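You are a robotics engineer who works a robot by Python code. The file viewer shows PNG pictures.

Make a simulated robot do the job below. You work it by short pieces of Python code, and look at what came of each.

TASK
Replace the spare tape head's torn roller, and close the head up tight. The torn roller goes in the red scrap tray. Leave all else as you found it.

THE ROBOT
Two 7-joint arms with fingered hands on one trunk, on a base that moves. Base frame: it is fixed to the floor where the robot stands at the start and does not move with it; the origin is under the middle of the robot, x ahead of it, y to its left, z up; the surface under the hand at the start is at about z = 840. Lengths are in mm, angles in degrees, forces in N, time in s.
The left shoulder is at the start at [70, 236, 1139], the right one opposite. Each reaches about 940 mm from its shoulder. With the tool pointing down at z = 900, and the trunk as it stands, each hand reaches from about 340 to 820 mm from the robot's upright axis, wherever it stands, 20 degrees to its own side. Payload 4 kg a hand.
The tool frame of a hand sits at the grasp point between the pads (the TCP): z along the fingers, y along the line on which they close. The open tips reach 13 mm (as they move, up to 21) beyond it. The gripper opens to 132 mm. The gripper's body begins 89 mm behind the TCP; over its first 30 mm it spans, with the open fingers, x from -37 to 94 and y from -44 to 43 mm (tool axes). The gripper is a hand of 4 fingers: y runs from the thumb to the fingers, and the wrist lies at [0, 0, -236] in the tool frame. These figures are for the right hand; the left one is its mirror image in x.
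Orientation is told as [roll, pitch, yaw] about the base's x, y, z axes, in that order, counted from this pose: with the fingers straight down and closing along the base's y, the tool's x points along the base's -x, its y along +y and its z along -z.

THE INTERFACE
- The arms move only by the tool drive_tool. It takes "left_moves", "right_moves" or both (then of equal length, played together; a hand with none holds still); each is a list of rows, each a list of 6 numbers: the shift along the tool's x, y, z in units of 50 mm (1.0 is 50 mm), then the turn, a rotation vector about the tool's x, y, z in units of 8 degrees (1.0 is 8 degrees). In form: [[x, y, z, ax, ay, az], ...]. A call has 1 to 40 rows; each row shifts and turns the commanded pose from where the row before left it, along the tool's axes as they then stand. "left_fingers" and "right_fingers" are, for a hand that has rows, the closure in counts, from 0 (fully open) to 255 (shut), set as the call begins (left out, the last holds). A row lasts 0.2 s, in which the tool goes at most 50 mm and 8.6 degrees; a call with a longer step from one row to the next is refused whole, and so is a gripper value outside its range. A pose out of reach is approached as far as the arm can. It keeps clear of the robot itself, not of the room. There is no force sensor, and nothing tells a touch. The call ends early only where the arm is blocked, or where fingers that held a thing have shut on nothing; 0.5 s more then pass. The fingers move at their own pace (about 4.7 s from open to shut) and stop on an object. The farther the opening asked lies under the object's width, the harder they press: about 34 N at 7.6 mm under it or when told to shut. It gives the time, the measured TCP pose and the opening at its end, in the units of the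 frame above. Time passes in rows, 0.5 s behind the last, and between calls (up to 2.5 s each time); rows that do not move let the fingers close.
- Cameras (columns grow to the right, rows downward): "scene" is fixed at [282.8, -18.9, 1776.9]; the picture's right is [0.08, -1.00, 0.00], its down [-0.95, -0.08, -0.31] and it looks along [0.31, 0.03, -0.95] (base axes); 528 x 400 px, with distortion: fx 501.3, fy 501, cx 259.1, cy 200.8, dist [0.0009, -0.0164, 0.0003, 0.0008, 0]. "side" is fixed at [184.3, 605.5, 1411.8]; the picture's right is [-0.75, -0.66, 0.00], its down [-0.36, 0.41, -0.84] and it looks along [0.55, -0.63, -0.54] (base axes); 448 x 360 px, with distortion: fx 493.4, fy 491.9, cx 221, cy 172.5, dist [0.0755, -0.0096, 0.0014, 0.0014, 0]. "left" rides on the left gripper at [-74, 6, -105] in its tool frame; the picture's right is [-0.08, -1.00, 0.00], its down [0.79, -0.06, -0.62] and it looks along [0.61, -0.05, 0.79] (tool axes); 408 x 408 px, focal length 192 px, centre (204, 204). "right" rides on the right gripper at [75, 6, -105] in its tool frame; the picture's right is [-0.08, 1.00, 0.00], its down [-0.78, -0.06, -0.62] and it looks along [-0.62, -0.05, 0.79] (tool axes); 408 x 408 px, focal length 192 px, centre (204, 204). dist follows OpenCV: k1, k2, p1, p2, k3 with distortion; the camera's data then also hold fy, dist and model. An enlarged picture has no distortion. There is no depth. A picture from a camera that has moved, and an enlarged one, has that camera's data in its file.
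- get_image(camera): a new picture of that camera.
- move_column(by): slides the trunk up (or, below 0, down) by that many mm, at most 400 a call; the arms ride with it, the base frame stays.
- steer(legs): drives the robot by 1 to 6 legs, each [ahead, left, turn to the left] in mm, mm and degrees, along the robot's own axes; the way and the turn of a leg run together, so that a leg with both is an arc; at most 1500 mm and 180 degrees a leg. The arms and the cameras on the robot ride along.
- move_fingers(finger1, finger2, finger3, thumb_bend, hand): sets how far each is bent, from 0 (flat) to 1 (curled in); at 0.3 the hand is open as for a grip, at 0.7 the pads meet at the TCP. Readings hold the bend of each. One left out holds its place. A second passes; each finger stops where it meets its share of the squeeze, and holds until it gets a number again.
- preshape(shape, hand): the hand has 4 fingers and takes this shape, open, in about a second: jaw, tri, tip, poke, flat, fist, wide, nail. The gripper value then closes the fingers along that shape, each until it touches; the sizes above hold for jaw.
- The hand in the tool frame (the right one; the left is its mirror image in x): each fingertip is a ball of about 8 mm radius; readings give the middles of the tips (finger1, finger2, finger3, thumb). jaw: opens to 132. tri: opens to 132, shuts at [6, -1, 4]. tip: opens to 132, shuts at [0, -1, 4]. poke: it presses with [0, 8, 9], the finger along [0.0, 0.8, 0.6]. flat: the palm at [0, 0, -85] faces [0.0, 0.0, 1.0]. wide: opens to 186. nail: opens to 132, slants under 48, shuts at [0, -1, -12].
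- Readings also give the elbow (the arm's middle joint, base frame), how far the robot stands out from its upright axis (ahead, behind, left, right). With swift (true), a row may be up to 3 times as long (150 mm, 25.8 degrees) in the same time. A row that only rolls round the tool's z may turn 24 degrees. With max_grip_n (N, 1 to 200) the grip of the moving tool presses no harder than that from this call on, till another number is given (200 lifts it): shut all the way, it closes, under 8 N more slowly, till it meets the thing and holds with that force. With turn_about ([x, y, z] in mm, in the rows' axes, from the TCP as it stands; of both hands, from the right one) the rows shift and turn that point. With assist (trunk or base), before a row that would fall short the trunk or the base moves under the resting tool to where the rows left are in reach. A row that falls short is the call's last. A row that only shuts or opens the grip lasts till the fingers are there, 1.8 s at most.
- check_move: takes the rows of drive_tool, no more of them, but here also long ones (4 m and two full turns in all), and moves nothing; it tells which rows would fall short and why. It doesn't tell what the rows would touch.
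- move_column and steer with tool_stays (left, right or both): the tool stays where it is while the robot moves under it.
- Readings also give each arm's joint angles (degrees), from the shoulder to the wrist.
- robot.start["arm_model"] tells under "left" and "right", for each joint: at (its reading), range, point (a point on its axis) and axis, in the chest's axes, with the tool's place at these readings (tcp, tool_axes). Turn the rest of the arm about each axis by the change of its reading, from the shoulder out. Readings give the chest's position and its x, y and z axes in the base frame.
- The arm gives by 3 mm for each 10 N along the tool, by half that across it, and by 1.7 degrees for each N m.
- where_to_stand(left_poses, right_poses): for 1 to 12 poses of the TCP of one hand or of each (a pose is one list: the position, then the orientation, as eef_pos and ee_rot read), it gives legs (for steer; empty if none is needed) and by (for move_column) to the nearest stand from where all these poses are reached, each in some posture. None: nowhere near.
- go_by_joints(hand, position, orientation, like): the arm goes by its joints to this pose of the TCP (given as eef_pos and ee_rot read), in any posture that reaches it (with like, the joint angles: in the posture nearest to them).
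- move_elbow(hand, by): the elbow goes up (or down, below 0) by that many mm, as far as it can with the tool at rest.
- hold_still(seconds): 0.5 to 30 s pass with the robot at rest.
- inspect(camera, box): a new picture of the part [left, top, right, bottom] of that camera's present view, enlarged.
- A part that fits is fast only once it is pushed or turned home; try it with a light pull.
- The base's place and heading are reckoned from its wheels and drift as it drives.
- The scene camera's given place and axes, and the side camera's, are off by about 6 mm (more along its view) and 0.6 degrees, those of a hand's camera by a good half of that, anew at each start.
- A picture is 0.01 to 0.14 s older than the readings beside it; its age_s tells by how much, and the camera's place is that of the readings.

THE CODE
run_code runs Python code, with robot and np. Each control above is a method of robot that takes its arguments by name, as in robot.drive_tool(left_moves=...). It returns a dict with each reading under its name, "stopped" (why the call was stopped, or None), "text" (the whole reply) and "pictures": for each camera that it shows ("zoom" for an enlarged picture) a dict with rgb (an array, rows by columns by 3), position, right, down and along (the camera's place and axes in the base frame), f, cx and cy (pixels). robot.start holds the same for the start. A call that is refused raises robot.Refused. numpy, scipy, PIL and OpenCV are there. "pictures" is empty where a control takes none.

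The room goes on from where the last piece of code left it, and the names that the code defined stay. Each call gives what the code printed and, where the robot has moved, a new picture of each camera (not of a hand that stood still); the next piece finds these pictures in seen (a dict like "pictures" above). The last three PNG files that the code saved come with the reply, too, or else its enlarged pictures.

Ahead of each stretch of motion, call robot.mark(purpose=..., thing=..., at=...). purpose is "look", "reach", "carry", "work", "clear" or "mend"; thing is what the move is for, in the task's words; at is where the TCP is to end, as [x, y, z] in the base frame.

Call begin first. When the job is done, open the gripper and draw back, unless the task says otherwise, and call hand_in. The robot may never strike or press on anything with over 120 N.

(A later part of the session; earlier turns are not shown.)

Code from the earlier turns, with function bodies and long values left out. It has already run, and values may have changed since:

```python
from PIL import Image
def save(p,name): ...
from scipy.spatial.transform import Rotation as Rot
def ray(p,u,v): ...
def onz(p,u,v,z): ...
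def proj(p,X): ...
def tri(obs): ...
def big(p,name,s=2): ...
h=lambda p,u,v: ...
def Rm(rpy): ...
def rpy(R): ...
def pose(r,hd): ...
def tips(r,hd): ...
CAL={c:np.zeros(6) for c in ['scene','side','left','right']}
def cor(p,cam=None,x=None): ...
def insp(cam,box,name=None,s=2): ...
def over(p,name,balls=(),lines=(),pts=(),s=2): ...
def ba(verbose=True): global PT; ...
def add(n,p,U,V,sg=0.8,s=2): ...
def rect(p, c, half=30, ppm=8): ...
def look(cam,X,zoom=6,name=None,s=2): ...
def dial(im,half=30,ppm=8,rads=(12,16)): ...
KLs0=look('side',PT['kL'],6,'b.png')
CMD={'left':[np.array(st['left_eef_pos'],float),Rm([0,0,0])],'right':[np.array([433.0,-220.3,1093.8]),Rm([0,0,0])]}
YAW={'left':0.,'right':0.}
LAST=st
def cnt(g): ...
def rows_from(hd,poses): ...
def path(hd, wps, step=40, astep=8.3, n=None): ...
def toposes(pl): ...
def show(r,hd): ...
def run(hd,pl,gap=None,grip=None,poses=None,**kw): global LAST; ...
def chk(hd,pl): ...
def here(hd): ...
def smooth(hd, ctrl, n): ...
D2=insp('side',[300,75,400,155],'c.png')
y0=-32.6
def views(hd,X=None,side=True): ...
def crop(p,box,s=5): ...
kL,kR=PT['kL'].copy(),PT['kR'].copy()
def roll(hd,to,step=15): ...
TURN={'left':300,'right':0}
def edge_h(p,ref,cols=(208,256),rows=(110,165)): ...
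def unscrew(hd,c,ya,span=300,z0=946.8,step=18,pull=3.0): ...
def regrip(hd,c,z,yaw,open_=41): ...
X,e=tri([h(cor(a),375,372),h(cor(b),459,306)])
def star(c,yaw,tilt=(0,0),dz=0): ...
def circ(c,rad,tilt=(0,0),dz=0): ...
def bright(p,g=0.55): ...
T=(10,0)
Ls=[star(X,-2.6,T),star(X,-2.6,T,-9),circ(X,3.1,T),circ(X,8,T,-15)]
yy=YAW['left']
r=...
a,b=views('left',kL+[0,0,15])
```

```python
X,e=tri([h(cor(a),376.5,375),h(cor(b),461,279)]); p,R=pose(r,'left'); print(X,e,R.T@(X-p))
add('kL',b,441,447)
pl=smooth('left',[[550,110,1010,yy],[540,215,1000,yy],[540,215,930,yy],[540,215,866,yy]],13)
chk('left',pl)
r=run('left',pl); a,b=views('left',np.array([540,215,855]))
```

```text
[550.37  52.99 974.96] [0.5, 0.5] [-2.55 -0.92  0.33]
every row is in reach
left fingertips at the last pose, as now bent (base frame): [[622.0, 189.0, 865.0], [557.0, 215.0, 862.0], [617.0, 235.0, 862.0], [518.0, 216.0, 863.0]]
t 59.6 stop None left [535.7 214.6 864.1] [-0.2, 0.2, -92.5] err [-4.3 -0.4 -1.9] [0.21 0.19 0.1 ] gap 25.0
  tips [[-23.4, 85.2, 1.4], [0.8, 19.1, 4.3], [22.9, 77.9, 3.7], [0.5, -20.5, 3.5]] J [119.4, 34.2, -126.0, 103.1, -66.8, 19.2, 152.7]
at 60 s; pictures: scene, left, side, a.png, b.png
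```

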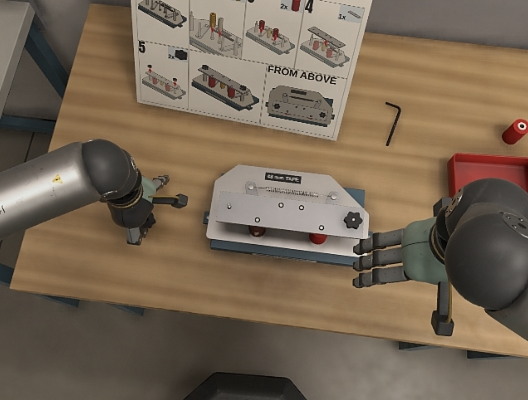

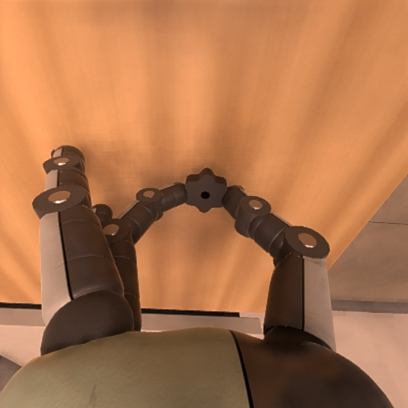

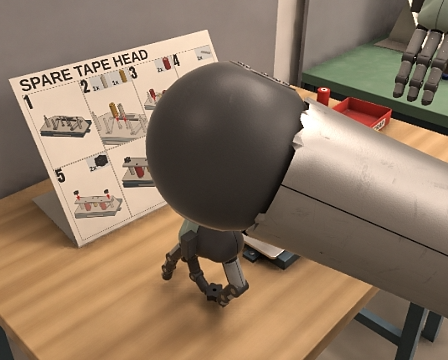

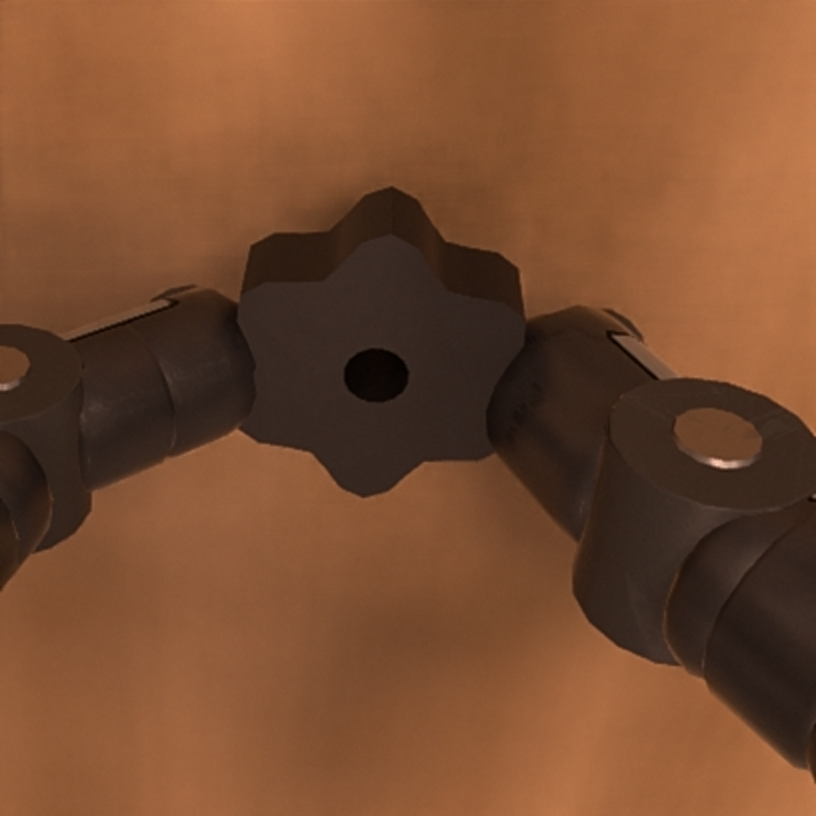

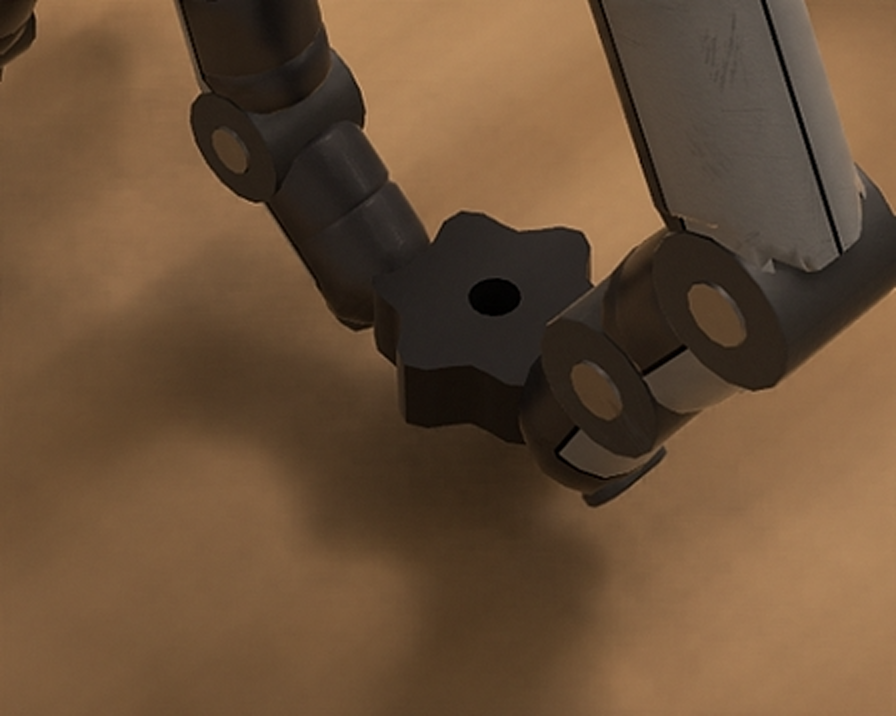

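```python
r=run('left',[[539,215,z,yy] for z in (862,859,857,855.5,854.7)])
a,b=views('left',np.array([540,215,855])); big(b,'c.png')
robot.mark(purpose='clear',thing='left star knob',at=[539,215,900])
r=run('left',[here('left')],gap=46)
a,b=views('left',np.array([540,215,855]))
```

```text
t 60.9 stop None left [535.7 218.1 854.8] [-0.1, 0.2, -92.5] err [-3.3  3.1  0.1] [0.2  0.09 0.1 ] gap 25.0
  tips [[-23.4, 85.2, 1.4], [0.8, 19.1, 4.3], [22.9, 77.9, 3.7], [0.5, -20.5, 3.5]] J [118.3, 34.4, -126.2, 103.0, -66.2, 18.1, 152.5]
t 62.8 stop None left [535.8 217.9 854.6] [0.0, 0.1, -92.5] err [-3.2  2.9 -0.1] [ 0.1 -0.   0.1] gap 50.7
  tips [[-22.7, 101.7, -11.9], [0.6, 35.4, 5.0], [23.6, 102.6, -11.7], [0.2, -32.5, 3.2]] J [118.3, 34.4, -126.2, 103.0, -66.2, 18.1, 152.6]
at 63 s; pictures: scene, left, side, c.png, a.png, b.png
```

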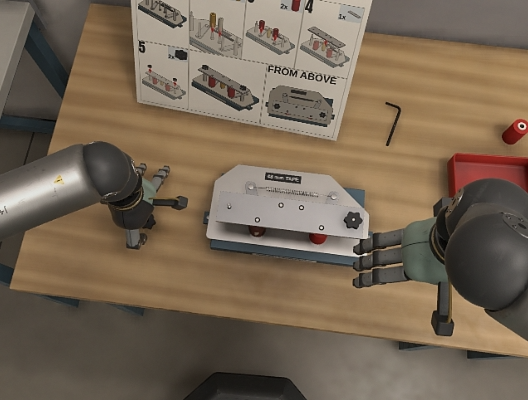

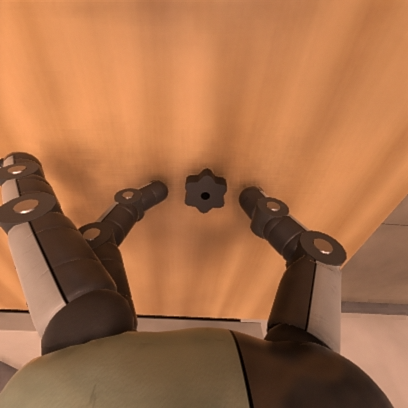

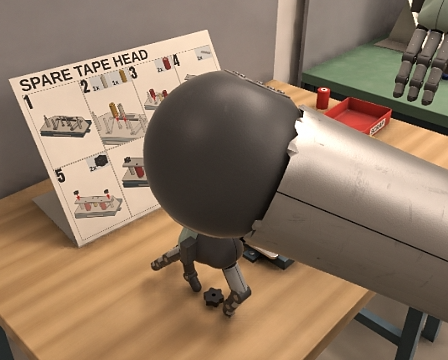

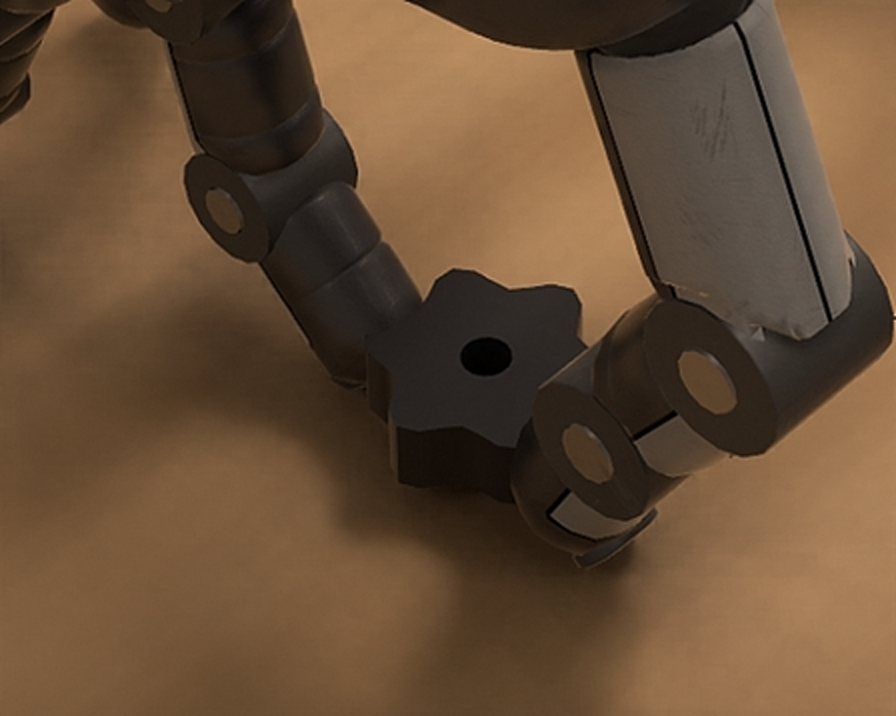

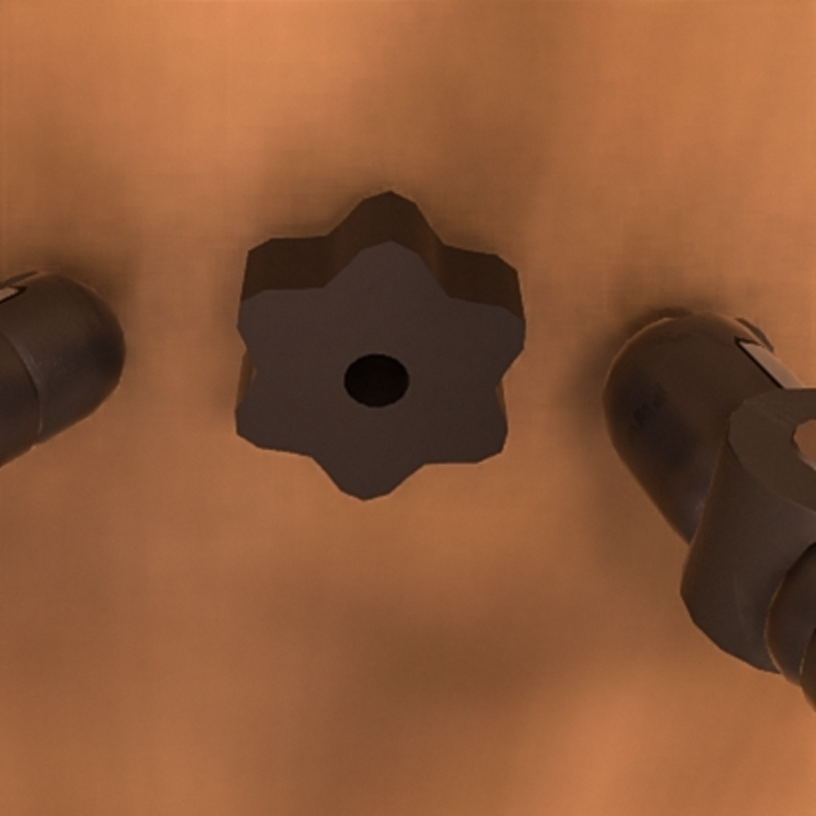

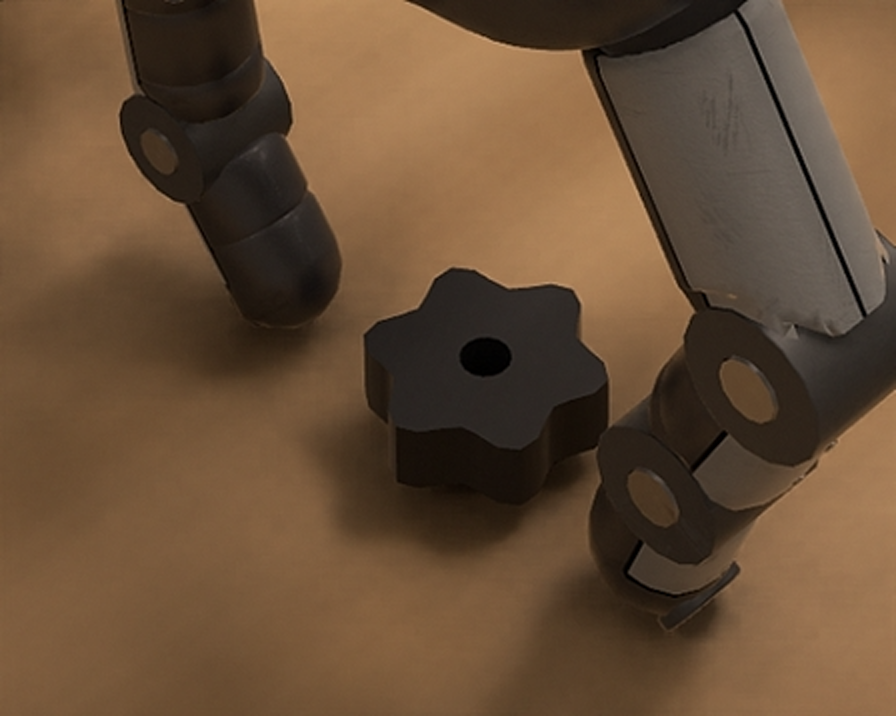

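```python
XL,e=tri([h(cor(a),377,380),h(cor(b),485,357)]); print('parked left',XL,e)
add('parkL',a,377,380);add('parkL',b,485,357)
def run2(plL,plR,gapL=None,gapR=None,posesL=None,posesR=None,**kw):
    global LAST
    PL,PR=posesL or toposes(plL),posesR or toposes(plR); A=dict(left_moves=rows_from('left',PL),right_moves=rows_from('right',PR))
    if gapL is not None: A['left_fingers']=cnt(gapL)
    if gapR is not None: A['right_fingers']=cnt(gapR)
    r=robot.drive_tool(**A,**kw); CMD['left']=list(PL[-1]);CMD['right']=list(PR[-1]);YAW['left']=float(plL[-1][3]);YAW['right']=float(plR[-1][3]); LAST=r
    show(r,'left');show(r,'right')
    if r['stopped']: print(r['text'])
    return r
yR=-92.6
robot.mark(purpose='reach',thing='right star knob of the tape head',at=[kR[0],kR[1],948])
robot.preshape(shape='tip',hand='right')
plL=smooth('left',[[539,215,950,yy],[540,215,1020,yy],[545,120,1020,yy]],16)
plR=smooth('right',[[490,-190,1080,yR/3],[kR[0],kR[1],1040,yR*2/3],[kR[0],kR[1],972,yR]],16)
r=run2(plL,plR,gapR=44)
a=insp('right',[130,110,280,260]); over(a,'a.png',[(t,8.5) for t in tips(r,'right')],pts=[PT[k] for k in ['kR','p4','cRF','cRB']])
b=look('side',kR+[0,0,10],5); over(b,'b.png',[(t,8.5) for t in tips(r,'right')],pts=[PT[k] for k in ['kR','p4','cRF','cRB']])
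```

```text
parked left [536.44 212.47 855.94] [0.2, 0.2]
t 67.9 stop None left [ 545.   121.8 1020.7] [-0.2, 0.2, -92.4] err [0.  1.8 0.7] [0.21 0.19 0.2 ] gap 46.2
  tips [[-22.7, 101.7, -11.9], [-0.5, 31.1, 6.0], [23.6, 102.6, -11.7], [0.2, -32.5, 3.2]] J [132.4, 19.8, -119.2, 92.8, -75.9, 38.7, 154.9]
t 67.9 stop None right [ 540.  -162.7  971.6] [-0.2, 0.0, -92.6] err [-2.03 -0.75 -0.4 ] [ 0.01  0.2  -0.  ] gap 45.0
  tips [[23.0, 103.5, -13.1], [0.1, 29.9, 5.3], [-22.6, 103.0, -13.5], [0.3, -32.0, 3.8]] J [129.7, 26.2, -122.1, 99.2, -72.3, 32.5, 160.5]
at 68 s; pictures: scene, right, left, side, a.png, b.png
```

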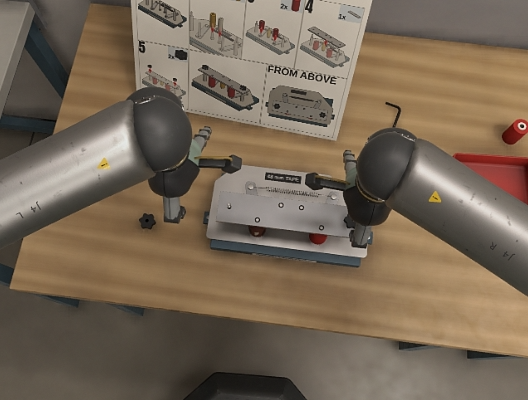

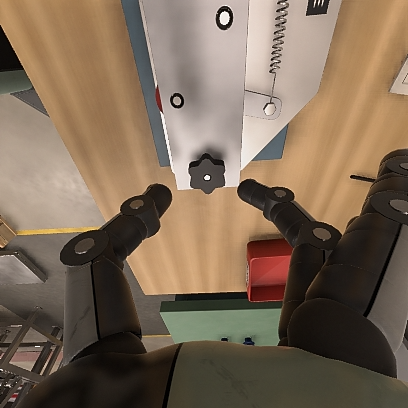

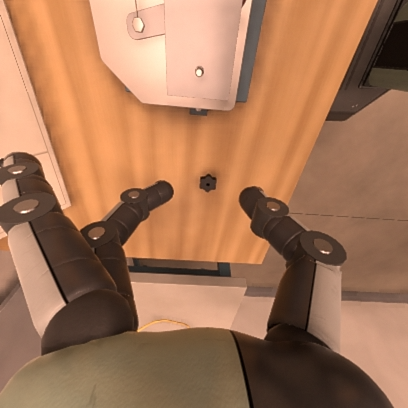

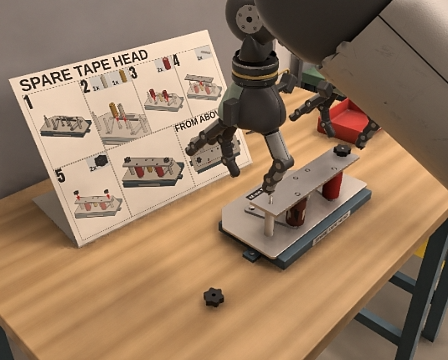

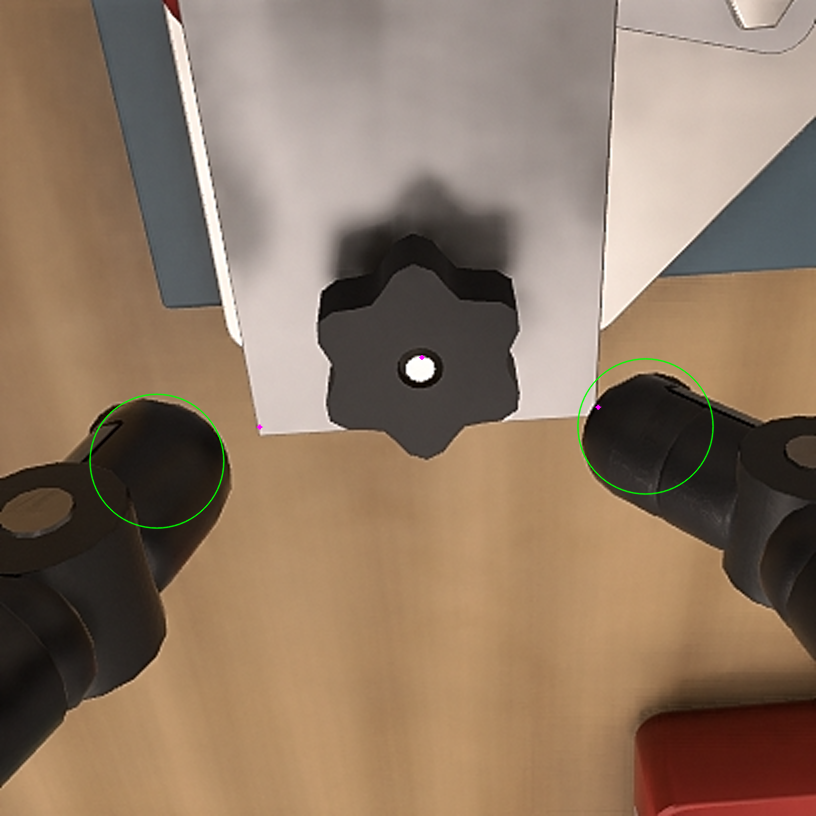

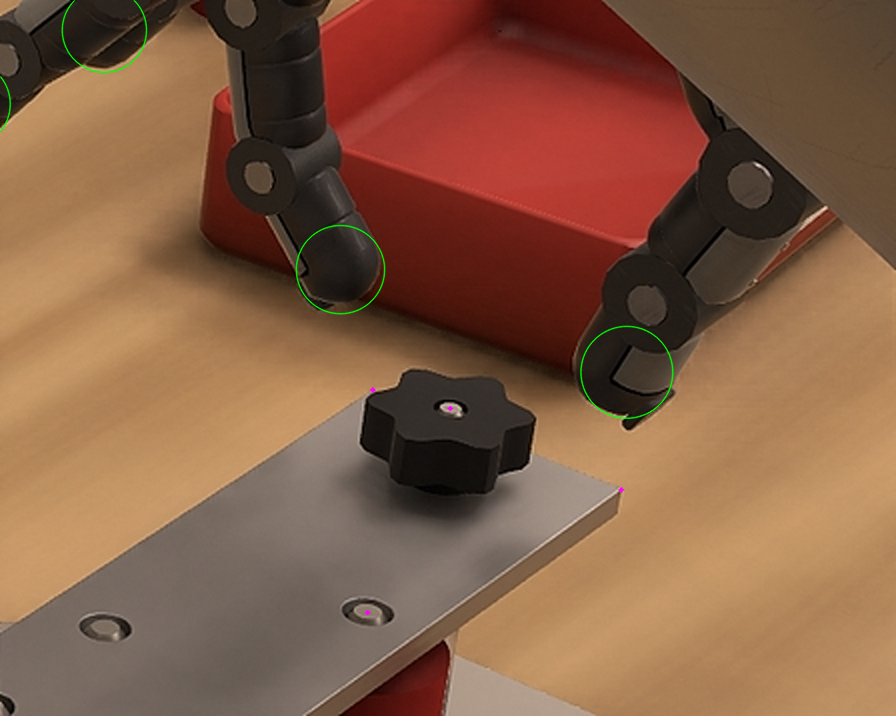

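```python
add('kR',a,420,369);add('cRF',a,260,435);add('cRB',a,595,415);add('kR',b,450,408);add('p4',b,367,611);add('p3',b,105,627)
ba(False); print(CAL,PT['kR'],PT['kL'],PT['parkL'])
kL,kR=PT['kL'].copy(),PT['kR'].copy()
KRs0=look('side',kR,6)
r=run('right',[np.r_[kR[0]+.5,kR[1],z,yR] for z in (964,956,951,948.5,947.5,947.3)])
a,b=views('right',kR); over(a,'a.png',[(t,8.5) for t in tips(r,'right')],pts=[kR])
```

```text
{'scene': array([-0.08, -5.  ,  7.21,  0.09,  0.17,  0.21]), 'side': array([-0.31, -2.77, -2.35,  0.04,  0.37,  0.04]), 'left': array([ 0.61, -2.14, -4.02,  0.23, -0.5 , -0.23]), 'right': array([ 0.93, -1.09,  0.02, -0.15, -0.01,  0.02])} [ 541.66 -162.24  946.77] [551.83  53.28 946.79] [536.47 212.59 855.81]
t 69.5 stop None right [ 538.9 -163.   948.5] [-0.2, 0.0, -92.6] err [-3.26 -0.76  1.2 ] [ 0.01  0.2  -0.  ] gap 45.0
  tips [[23.0, 103.5, -13.1], [0.1, 29.9, 5.3], [-22.6, 103.0, -13.5], [0.3, -32.0, 3.8]] J [127.9, 26.5, -123.5, 100.6, -69.5, 30.0, 162.0]
at 70 s; pictures: scene, right, side, b.png, a.png
```

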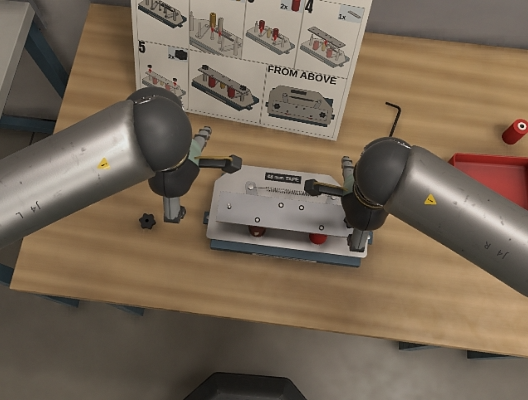

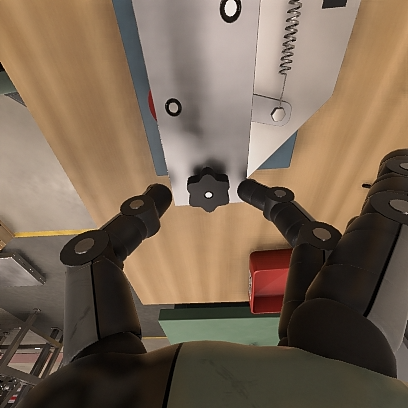

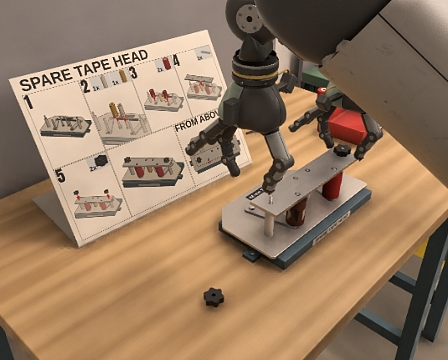

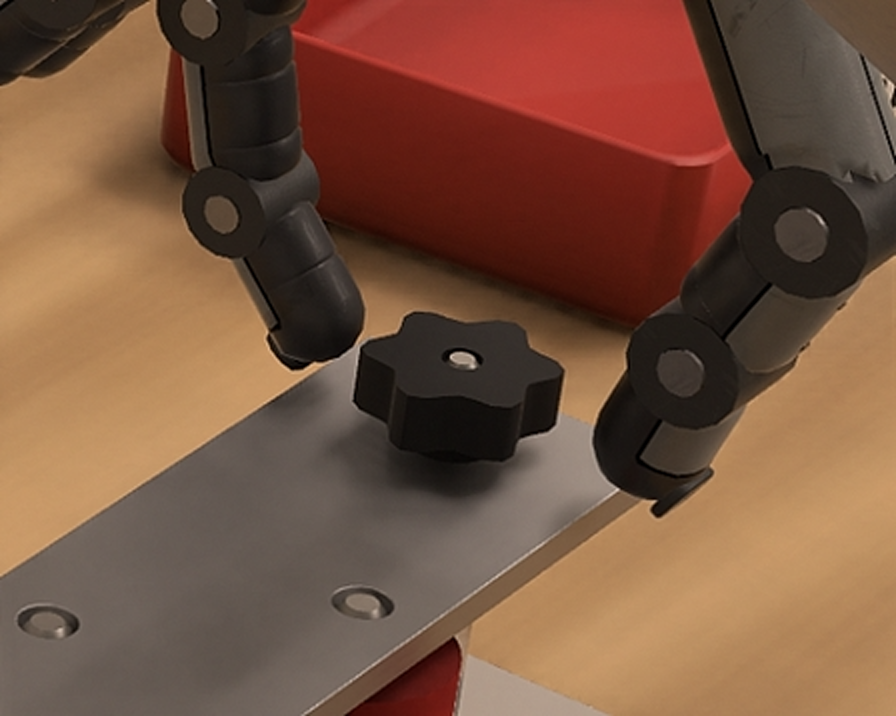

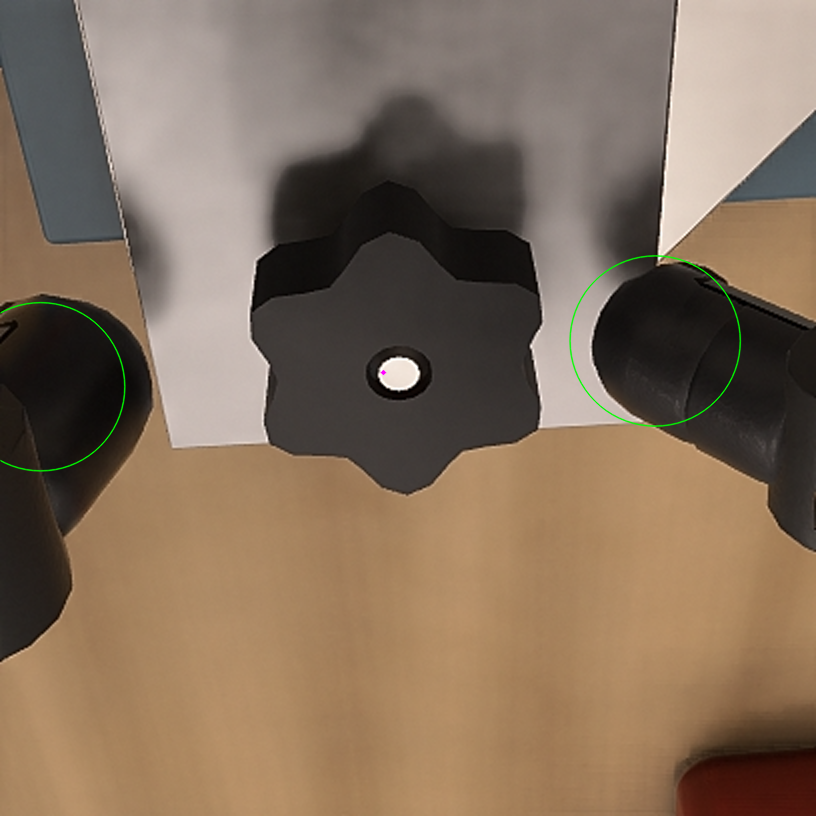

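```python
add('kR',a,399,374);add('cRF',a,172,448)
robot.mark(purpose='work',thing='right star knob: unscrew',at=[kR[0],kR[1],951])
w=np.r_[kR[0]+1,kR[1],947,yR]
r=run('right',[w,w,w],gap=14)
c=kR+[0.3,0,0]
pl=[np.r_[c[:2],947.5,yR+a_] for a_ in [4,10,18,28,42]+list(np.linspace(60,300,15))]
r=run('right',pl); TURN['right']=300
a,b=views('right',kR)
print(r['text'].split('\n')[15:18])
```

```text
t 71.2 stop None right [ 540.2 -165.   947.3] [-0.1, -0.1, -92.7] err [-2.46 -2.76  0.3 ] [-0.1  0.1 -0.1] gap 28.8
  tips [[22.6, 86.6, 0.3], [0.4, 21.3, 4.5], [-23.0, 87.5, 0.1], [0.2, -18.8, 2.1]] J [127.8, 26.5, -123.6, 100.6, -69.5, 29.8, 162.1]
t 75.7 stop None right [ 541.5 -162.7  947.5] [-0.1, 0.0, -152.9] err [-0.46 -0.46  0.  ] [ 0.09  0.05 -0.3 ] gap 27.3
  tips [[22.9, 81.7, 2.5], [0.3, 19.4, 3.5], [-23.0, 81.8, 1.9], [-0.5, -19.3, 1.7]] J [131.8, 24.3, -129.4, 101.4, -63.3, 32.6, -135.5]
['right_joint angles: [131.8, 24.3, -129.4, 101.4, -63.3, 32.6, -135.5]', 'right_elbow: [324.7, -357.8, 1341.4]', "right joints allow a turn about the tool's z of: [310.0, -40.0]"]
at 76 s; pictures: scene, right, side, a.png, b.png
```

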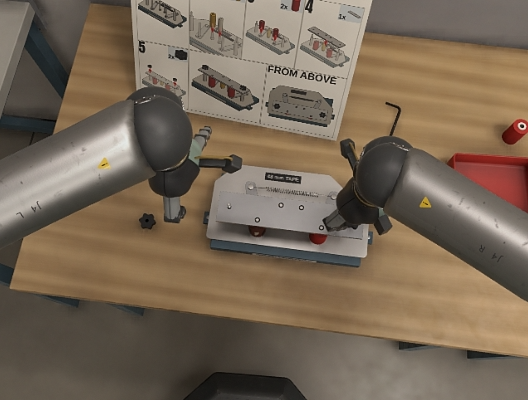

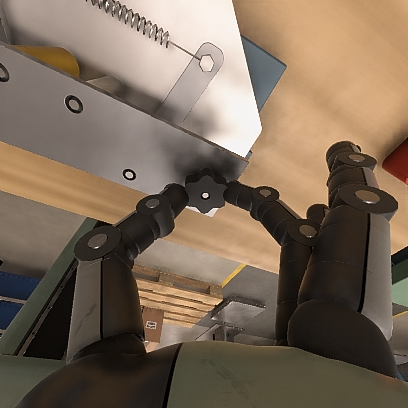

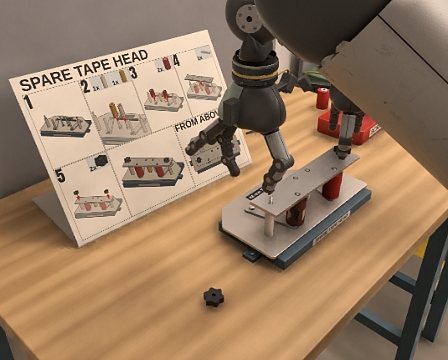

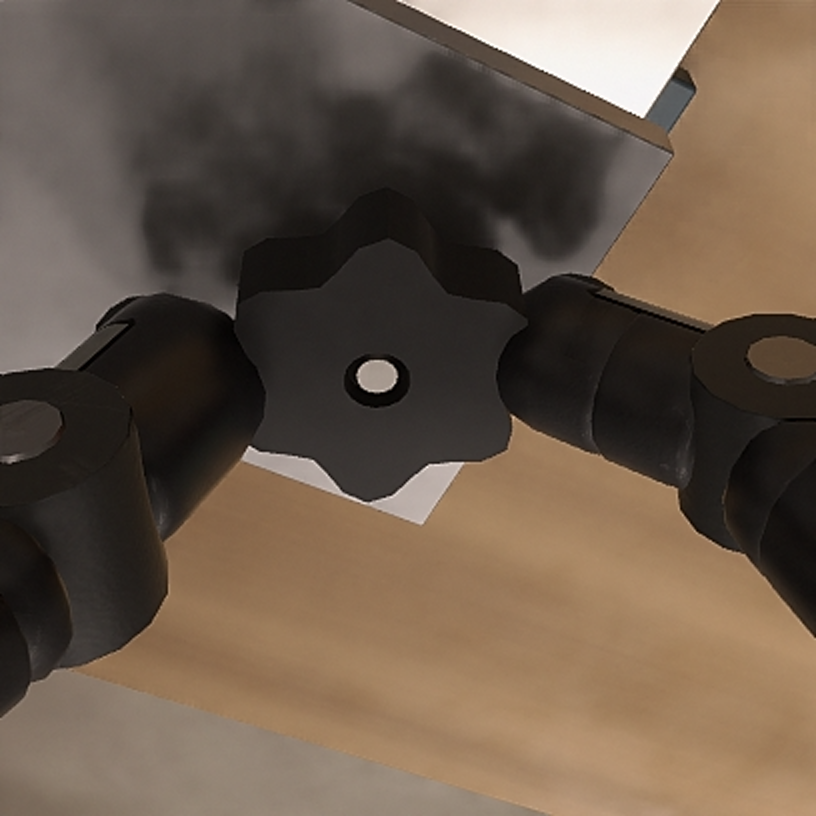

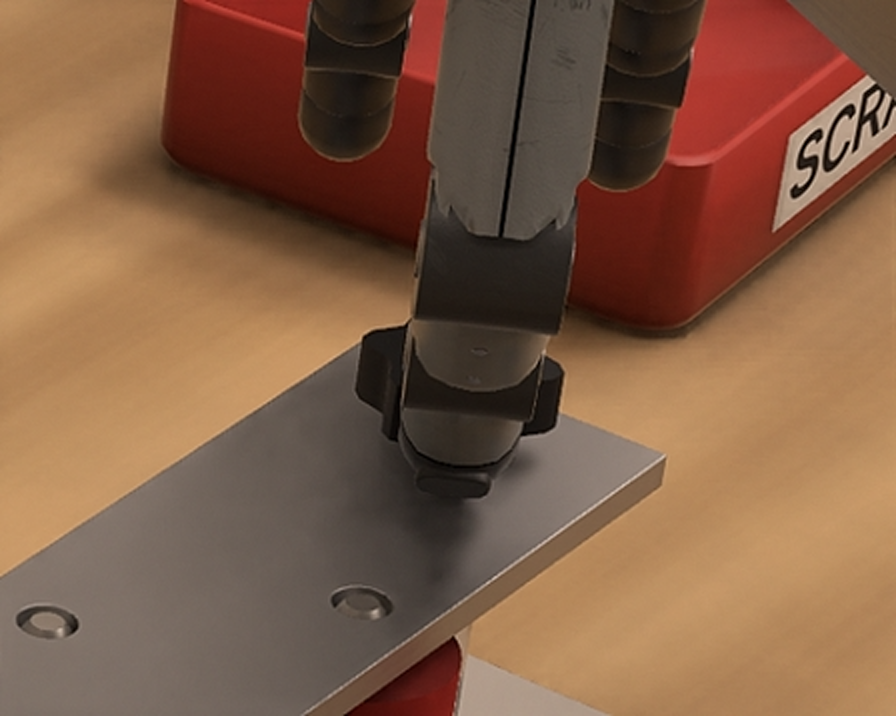

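```python
add('cRB',a,674,154);add('cRF',a,423,525);add('kR',a,377,376)
ba(False); kR=PT['kR'].copy(); print(kR,CAL['right'])
ims=[]
for i in range(3):
    r=unscrew('right',kR,-95,pull=1.0,z0=946.5)
    a=insp('right',[150,140,270,260]); ims.append(np.asarray(bright(a,.7)['rgb']))
    if r['stopped'] or not 22<r['right_finger_gap']<30: break
Image.fromarray(np.hstack(ims)).save('a.png'); b=look('side',kR,6,'b.png')
```

```text
[ 541.59 -162.86  946.63] [-0.36 -0.5   0.09 -0.05  0.1   0.02]
t 77.1 stop None right [ 539.7 -162.1  947.6] [-0.1, -0.1, -152.6] err [-2.26  0.14  0.1 ] [ 0.04  0.13 -0.  ] gap 40.5
  tips [[23.6, 99.4, -9.0], [0.1, 27.8, 4.9], [-23.8, 99.3, -8.9], [-0.4, -30.1, 2.6]] J [131.8, 24.4, -129.4, 101.5, -63.3, 32.7, -135.6]
t 80.8 stop None right [ 539.9 -163.1  948.7] [-0.1, -0.1, -94.9] err [-1.69 -0.24  1.37] [-0.09  0.11  0.1 ] gap 40.5
  tips [[22.6, 101.9, -12.2], [0.1, 27.8, 4.9], [-22.5, 101.5, -12.4], [-0.3, -30.3, 4.6]] J [126.1, 27.6, -120.6, 100.2, -72.3, 28.8, 163.3]
t 82.1 stop None right [ 539.6 -165.8  946.7] [-0.2, -0.2, -95.1] err [-1.99 -2.94 -0.63] [-0.18  0.22 -0.1 ] gap 28.4
  tips [[23.2, 92.3, -2.9], [-0.4, 19.6, 4.0], [-22.5, 92.3, -2.8], [0.0, -18.6, 2.1]] J [126.0, 27.7, -120.6, 100.2, -72.4, 28.6, 163.4]
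t 86.2 stop None right [ 540.6 -162.4  947.7] [0.1, -0.2, -154.7] err [-0.99  0.46 -0.63] [-0.18  0.14  0.3 ] gap 27.3
  tips [[23.8, 78.3, 4.3], [0.4, 18.9, 3.9], [-23.0, 88.0, 0.6], [-0.4, -19.6, 1.5]] J [131.4, 24.4, -128.9, 101.3, -64.0, 32.5, -133.8]
t 87.7 stop None right [ 540.1 -162.   948.8] [0.0, -0.3, -155.0] err [-1.49  0.86  0.47] [-0.13  0.27  0.  ] gap 41.4
  tips [[23.4, 100.5, -9.9], [-0.3, 27.7, 4.5], [-22.7, 100.4, -11.0], [-0.2, -28.9, 2.8]] J [131.3, 24.5, -128.8, 101.4, -64.0, 32.6, -133.5]
t 91.2 stop None right [ 539.6 -162.1  949.3] [-0.1, 0.0, -95.2] err [-1.99  0.76  1.13] [ 0.01  0.1  -0.2 ] gap 41.5
  tips [[23.7, 102.0, -12.2], [-0.9, 29.0, 5.6], [-23.7, 101.6, -12.5], [-0.2, -28.9, 2.8]] J [124.6, 28.1, -118.1, 99.6, -74.6, 27.8, 163.0]
t 92.5 stop None right [ 540.1 -161.9  948.2] [0.0, 0.0, -95.0] err [-1.49  0.96  0.03] [0. 0. 0.] gap 27.9
  tips [[22.9, 92.6, -4.5], [0.4, 19.9, 3.3], [-23.1, 91.8, -3.6], [-0.8, -18.8, 2.3]] J [124.5, 28.1, -118.2, 99.7, -74.5, 27.6, 162.9]
t 96.5 stop None right [ 541.2 -163.3  950.1] [0.0, -0.2, -155.2] err [-0.39 -0.44  0.93] [-0.08  0.18 -0.2 ] gap 26.8
  tips [[23.1, 78.3, 4.1], [-0.4, 19.0, 3.9], [-22.8, 85.5, 1.1], [-0.3, -20.6, 1.8]] J [130.9, 25.0, -128.0, 101.2, -64.9, 32.1, -133.9]
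t 98.1 stop None right [ 539.2 -162.3  950.8] [0.0, -0.3, -155.2] err [-2.39  0.56  1.63] [-0.13  0.27 -0.2 ] gap 43.0
  tips [[22.7, 101.8, -10.9], [0.0, 29.6, 4.3], [-22.6, 101.8, -11.8], [-0.1, -29.4, 3.3]] J [131.0, 25.0, -128.0, 101.2, -64.9, 32.4, -133.9]
t 101.6 stop None right [ 539.4 -162.3  948.6] [-0.3, -0.1, -95.0] err [-2.19  0.56 -0.4 ] [-0.07  0.31 -0.  ] gap 43.0
  tips [[22.7, 101.8, -10.9], [0.0, 29.6, 4.3], [-22.6, 101.8, -11.8], [-0.1, -29.4, 3.3]] J [124.9, 28.0, -118.5, 99.5, -74.4, 28.2, 162.6]
t 102.9 stop None right [ 540.7 -162.1  948.7] [-0.1, 0.0, -94.8] err [-0.89  0.76 -0.3 ] [0.01 0.1  0.2 ] gap 26.5
  tips [[22.9, 92.5, -3.4], [0.1, 20.4, 4.0], [-23.6, 92.8, -4.0], [0.6, -19.2, 2.0]] J [124.9, 28.1, -118.5, 99.7, -74.3, 28.0, 162.6]
t 106.9 stop None right [ 541.2 -161.8  949.3] [-0.2, 0.0, -155.1] err [-0.39  1.06 -0.7 ] [ 0.18  0.08 -0.1 ] gap 25.5
  tips [[22.7, 85.5, 1.0], [0.5, 18.6, 4.1], [-23.7, 77.7, 3.2], [-0.1, -20.6, 3.0]] J [130.7, 25.3, -127.6, 101.2, -65.2, 32.0, -134.1]
at 107 s; pictures: scene, side, a.png, b.png
```

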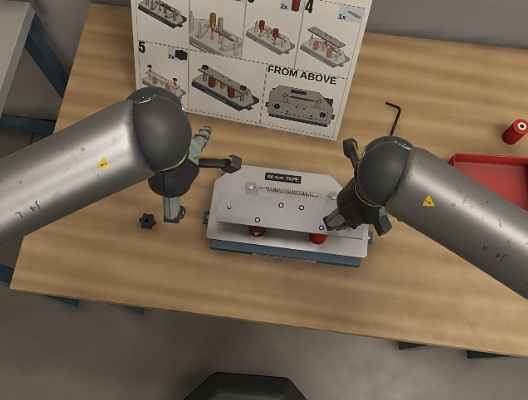

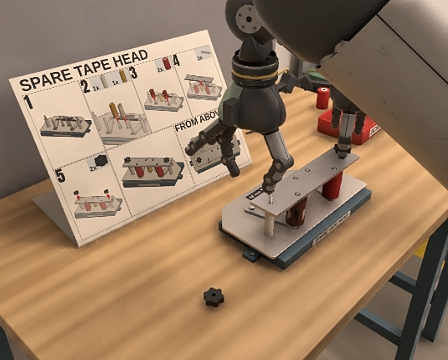

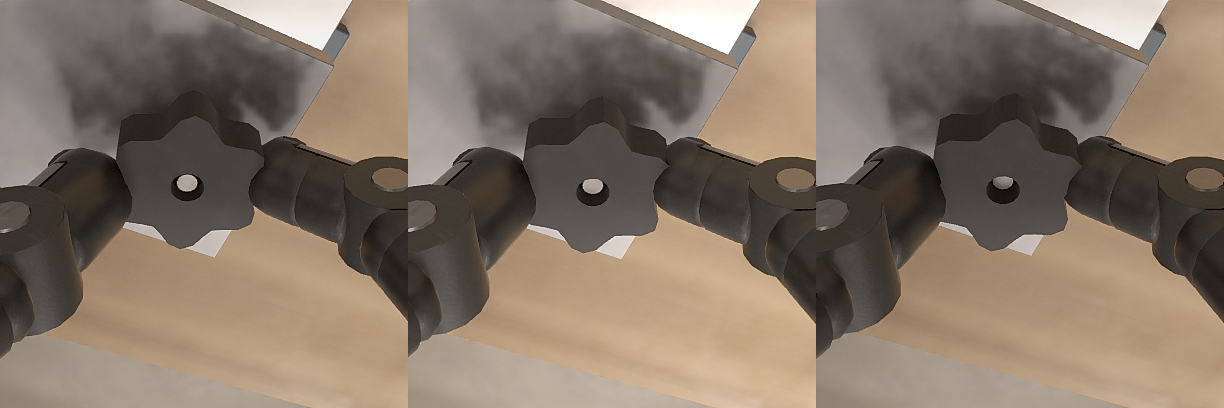

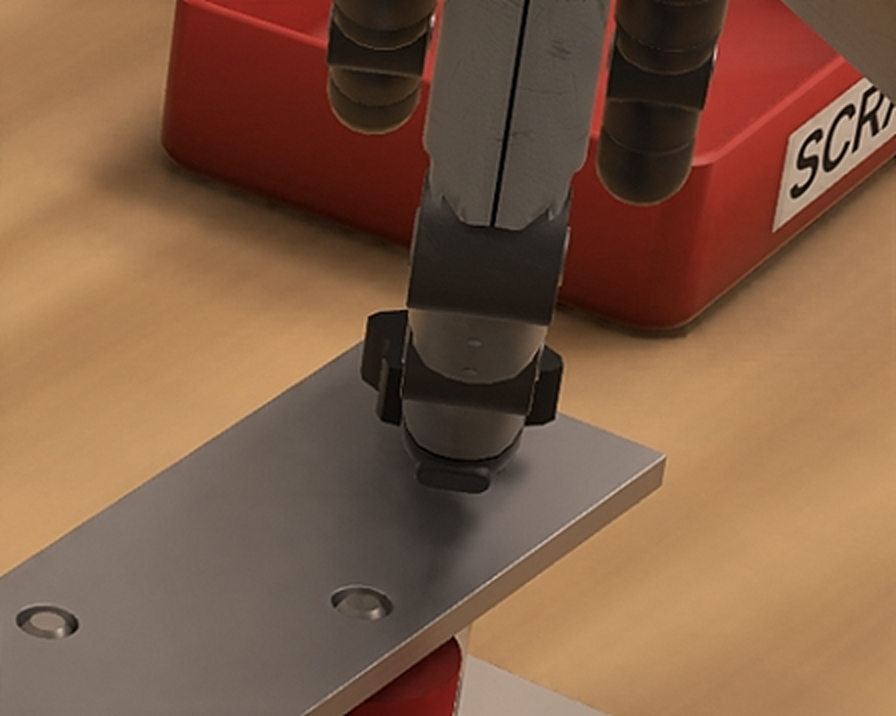

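```python
r=unscrew('right',kR+[0.4,0,0],-95,span=312,pull=1.3,z0=946.5)
a,b=views('right',kR)
```

```text
t 108.6 stop None right [ 540.6 -163.8  948.9] [-0.2, -0.1, -155.1] err [-0.99 -0.94 -1.1 ] [ 0.14  0.18 -0.1 ] gap 41.8
  tips [[23.3, 96.5, -7.3], [0.0, 28.4, 5.5], [-22.4, 97.9, -8.2], [-0.3, -30.2, 3.9]] J [130.7, 25.3, -127.6, 101.2, -65.3, 32.1, -134.1]
t 112.0 stop None right [ 541.1 -163.4  950. ] [0.0, 0.0, -95.2] err [-0.89 -0.54  0.17] [ 0.   0.  -0.2] gap 41.8
  tips [[22.7, 101.6, -12.2], [0.0, 28.4, 5.5], [-24.0, 102.2, -11.2], [-0.3, -30.2, 3.9]] J [125.4, 27.7, -119.1, 99.4, -73.8, 28.5, 163.0]
t 113.8 stop None right [ 541.2 -162.4  949.7] [0.0, 0.1, -95.0] err [-0.79  0.46 -0.13] [ 0.1  -0.01  0.  ] gap 25.9
  tips [[22.8, 80.7, 2.6], [-0.5, 20.7, 4.3], [-23.5, 81.5, 1.7], [-0.3, -20.2, 2.7]] J [125.4, 27.8, -119.1, 99.7, -73.7, 28.3, 163.0]
t 117.9 stop None right [ 540.4 -161.4  952.5] [0.0, -0.1, -142.7] err [-1.59  1.46  1.37] [-0.06  0.08  0.3 ] gap 25.4
  tips [[22.8, 78.5, 3.3], [-0.1, 19.4, 3.9], [-23.1, 77.7, 2.8], [-0.3, -19.8, 2.7]] J [132.1, 24.2, -129.3, 101.3, -63.8, 33.1, -145.8]
at 118 s; pictures: scene, right, side, a.png, b.png
```

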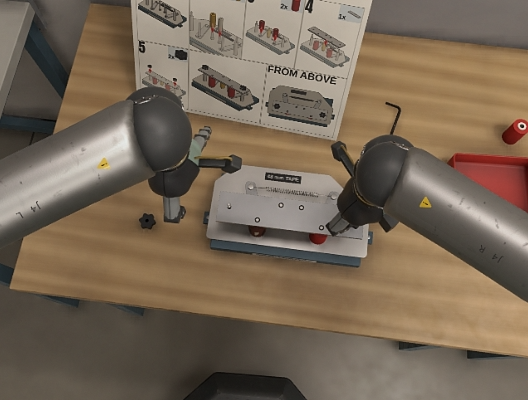

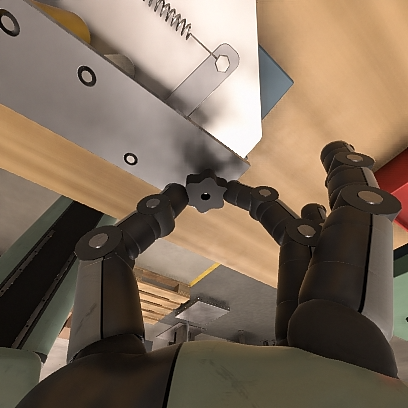

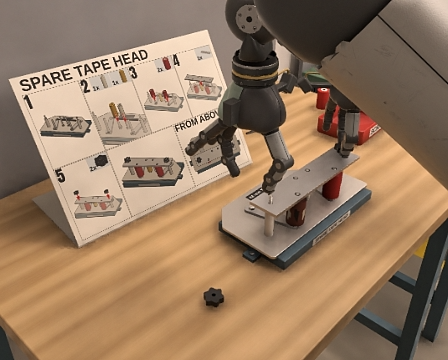

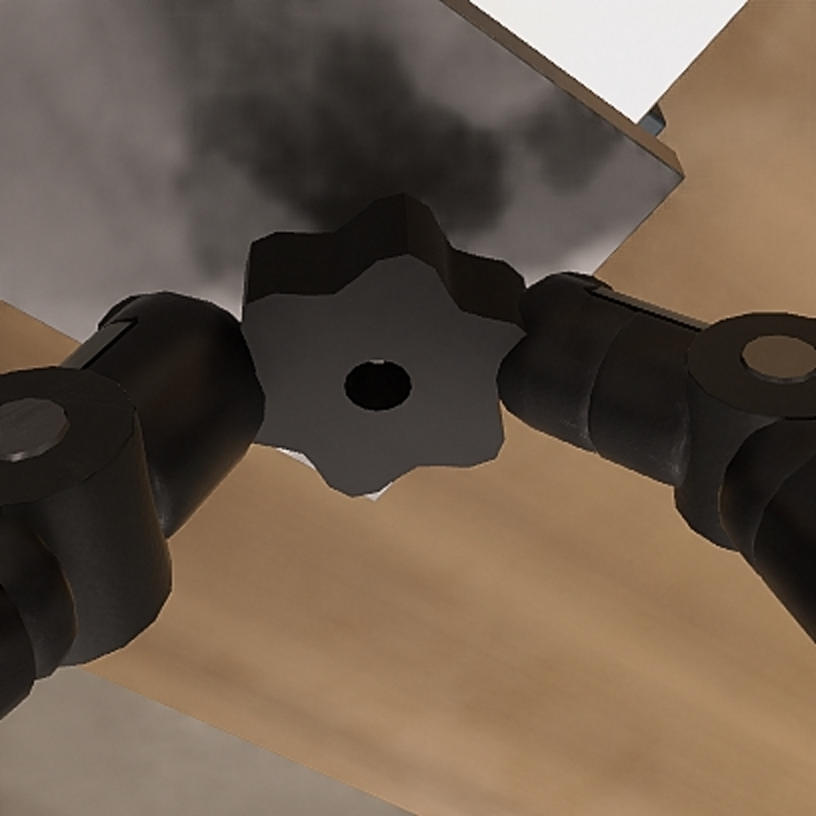

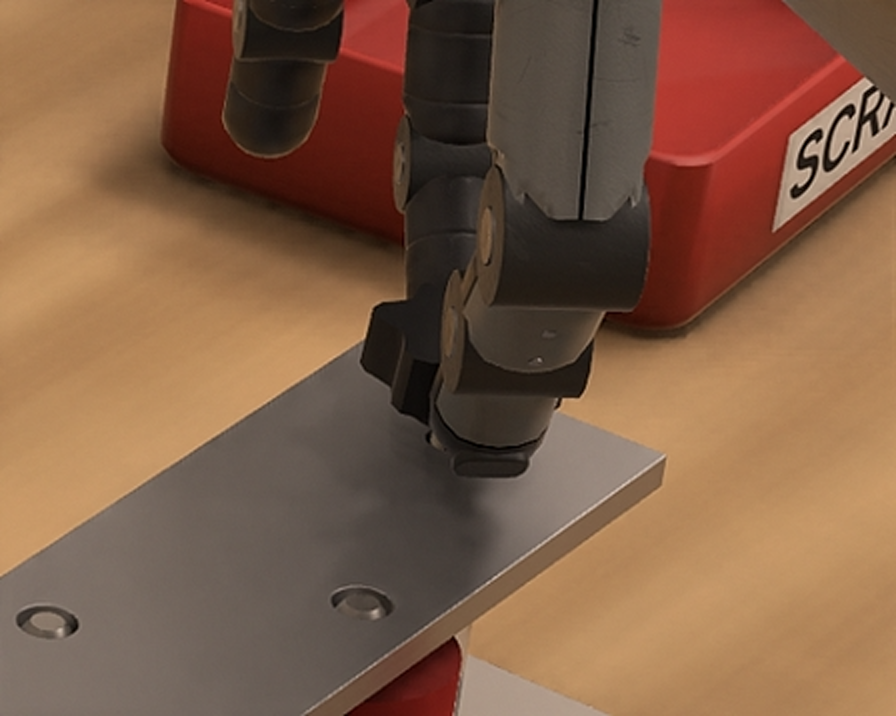

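```python
TRAY={n:onz(cor(D2),u/2,v/2,879) for n,(u,v) in dict(BL=(170,380),FL=(570,512),FR=(820,306),BR=(440,196)).items()}; print(TRAY)
robot.mark(purpose='carry',thing='right star knob, to the bench beside the head',at=[485,-290,856])
yr=YAW['right']
r=run('right',[[542.6,-162.2,z,yr] for z in (952.5,954.5,957,960,964,969,975)])
a,b=views('right',kR+[0,0,15])
```

```text
{'BL': array([ 711.14, -367.9 ,  879.  ]), 'FL': array([ 593.4 , -369.99,  879.  ]), 'FR': array([ 598.05, -528.31,  879.  ]), 'BR': array([ 715.17, -525.29,  879.  ])}
t 119.8 stop None right [ 538.8 -161.4  975.2] [0.0, -0.2, -143.1] err [-3.8  0.8  0.2] [-0.12  0.16 -0.1 ] gap 25.3
  tips [[22.8, 78.5, 3.3], [-0.1, 19.4, 3.9], [-23.1, 77.7, 2.8], [-0.3, -19.8, 2.7]] J [134.4, 23.8, -128.7, 100.2, -65.6, 36.0, -146.7]
at 120 s; pictures: scene, right, side, a.png, b.png
```

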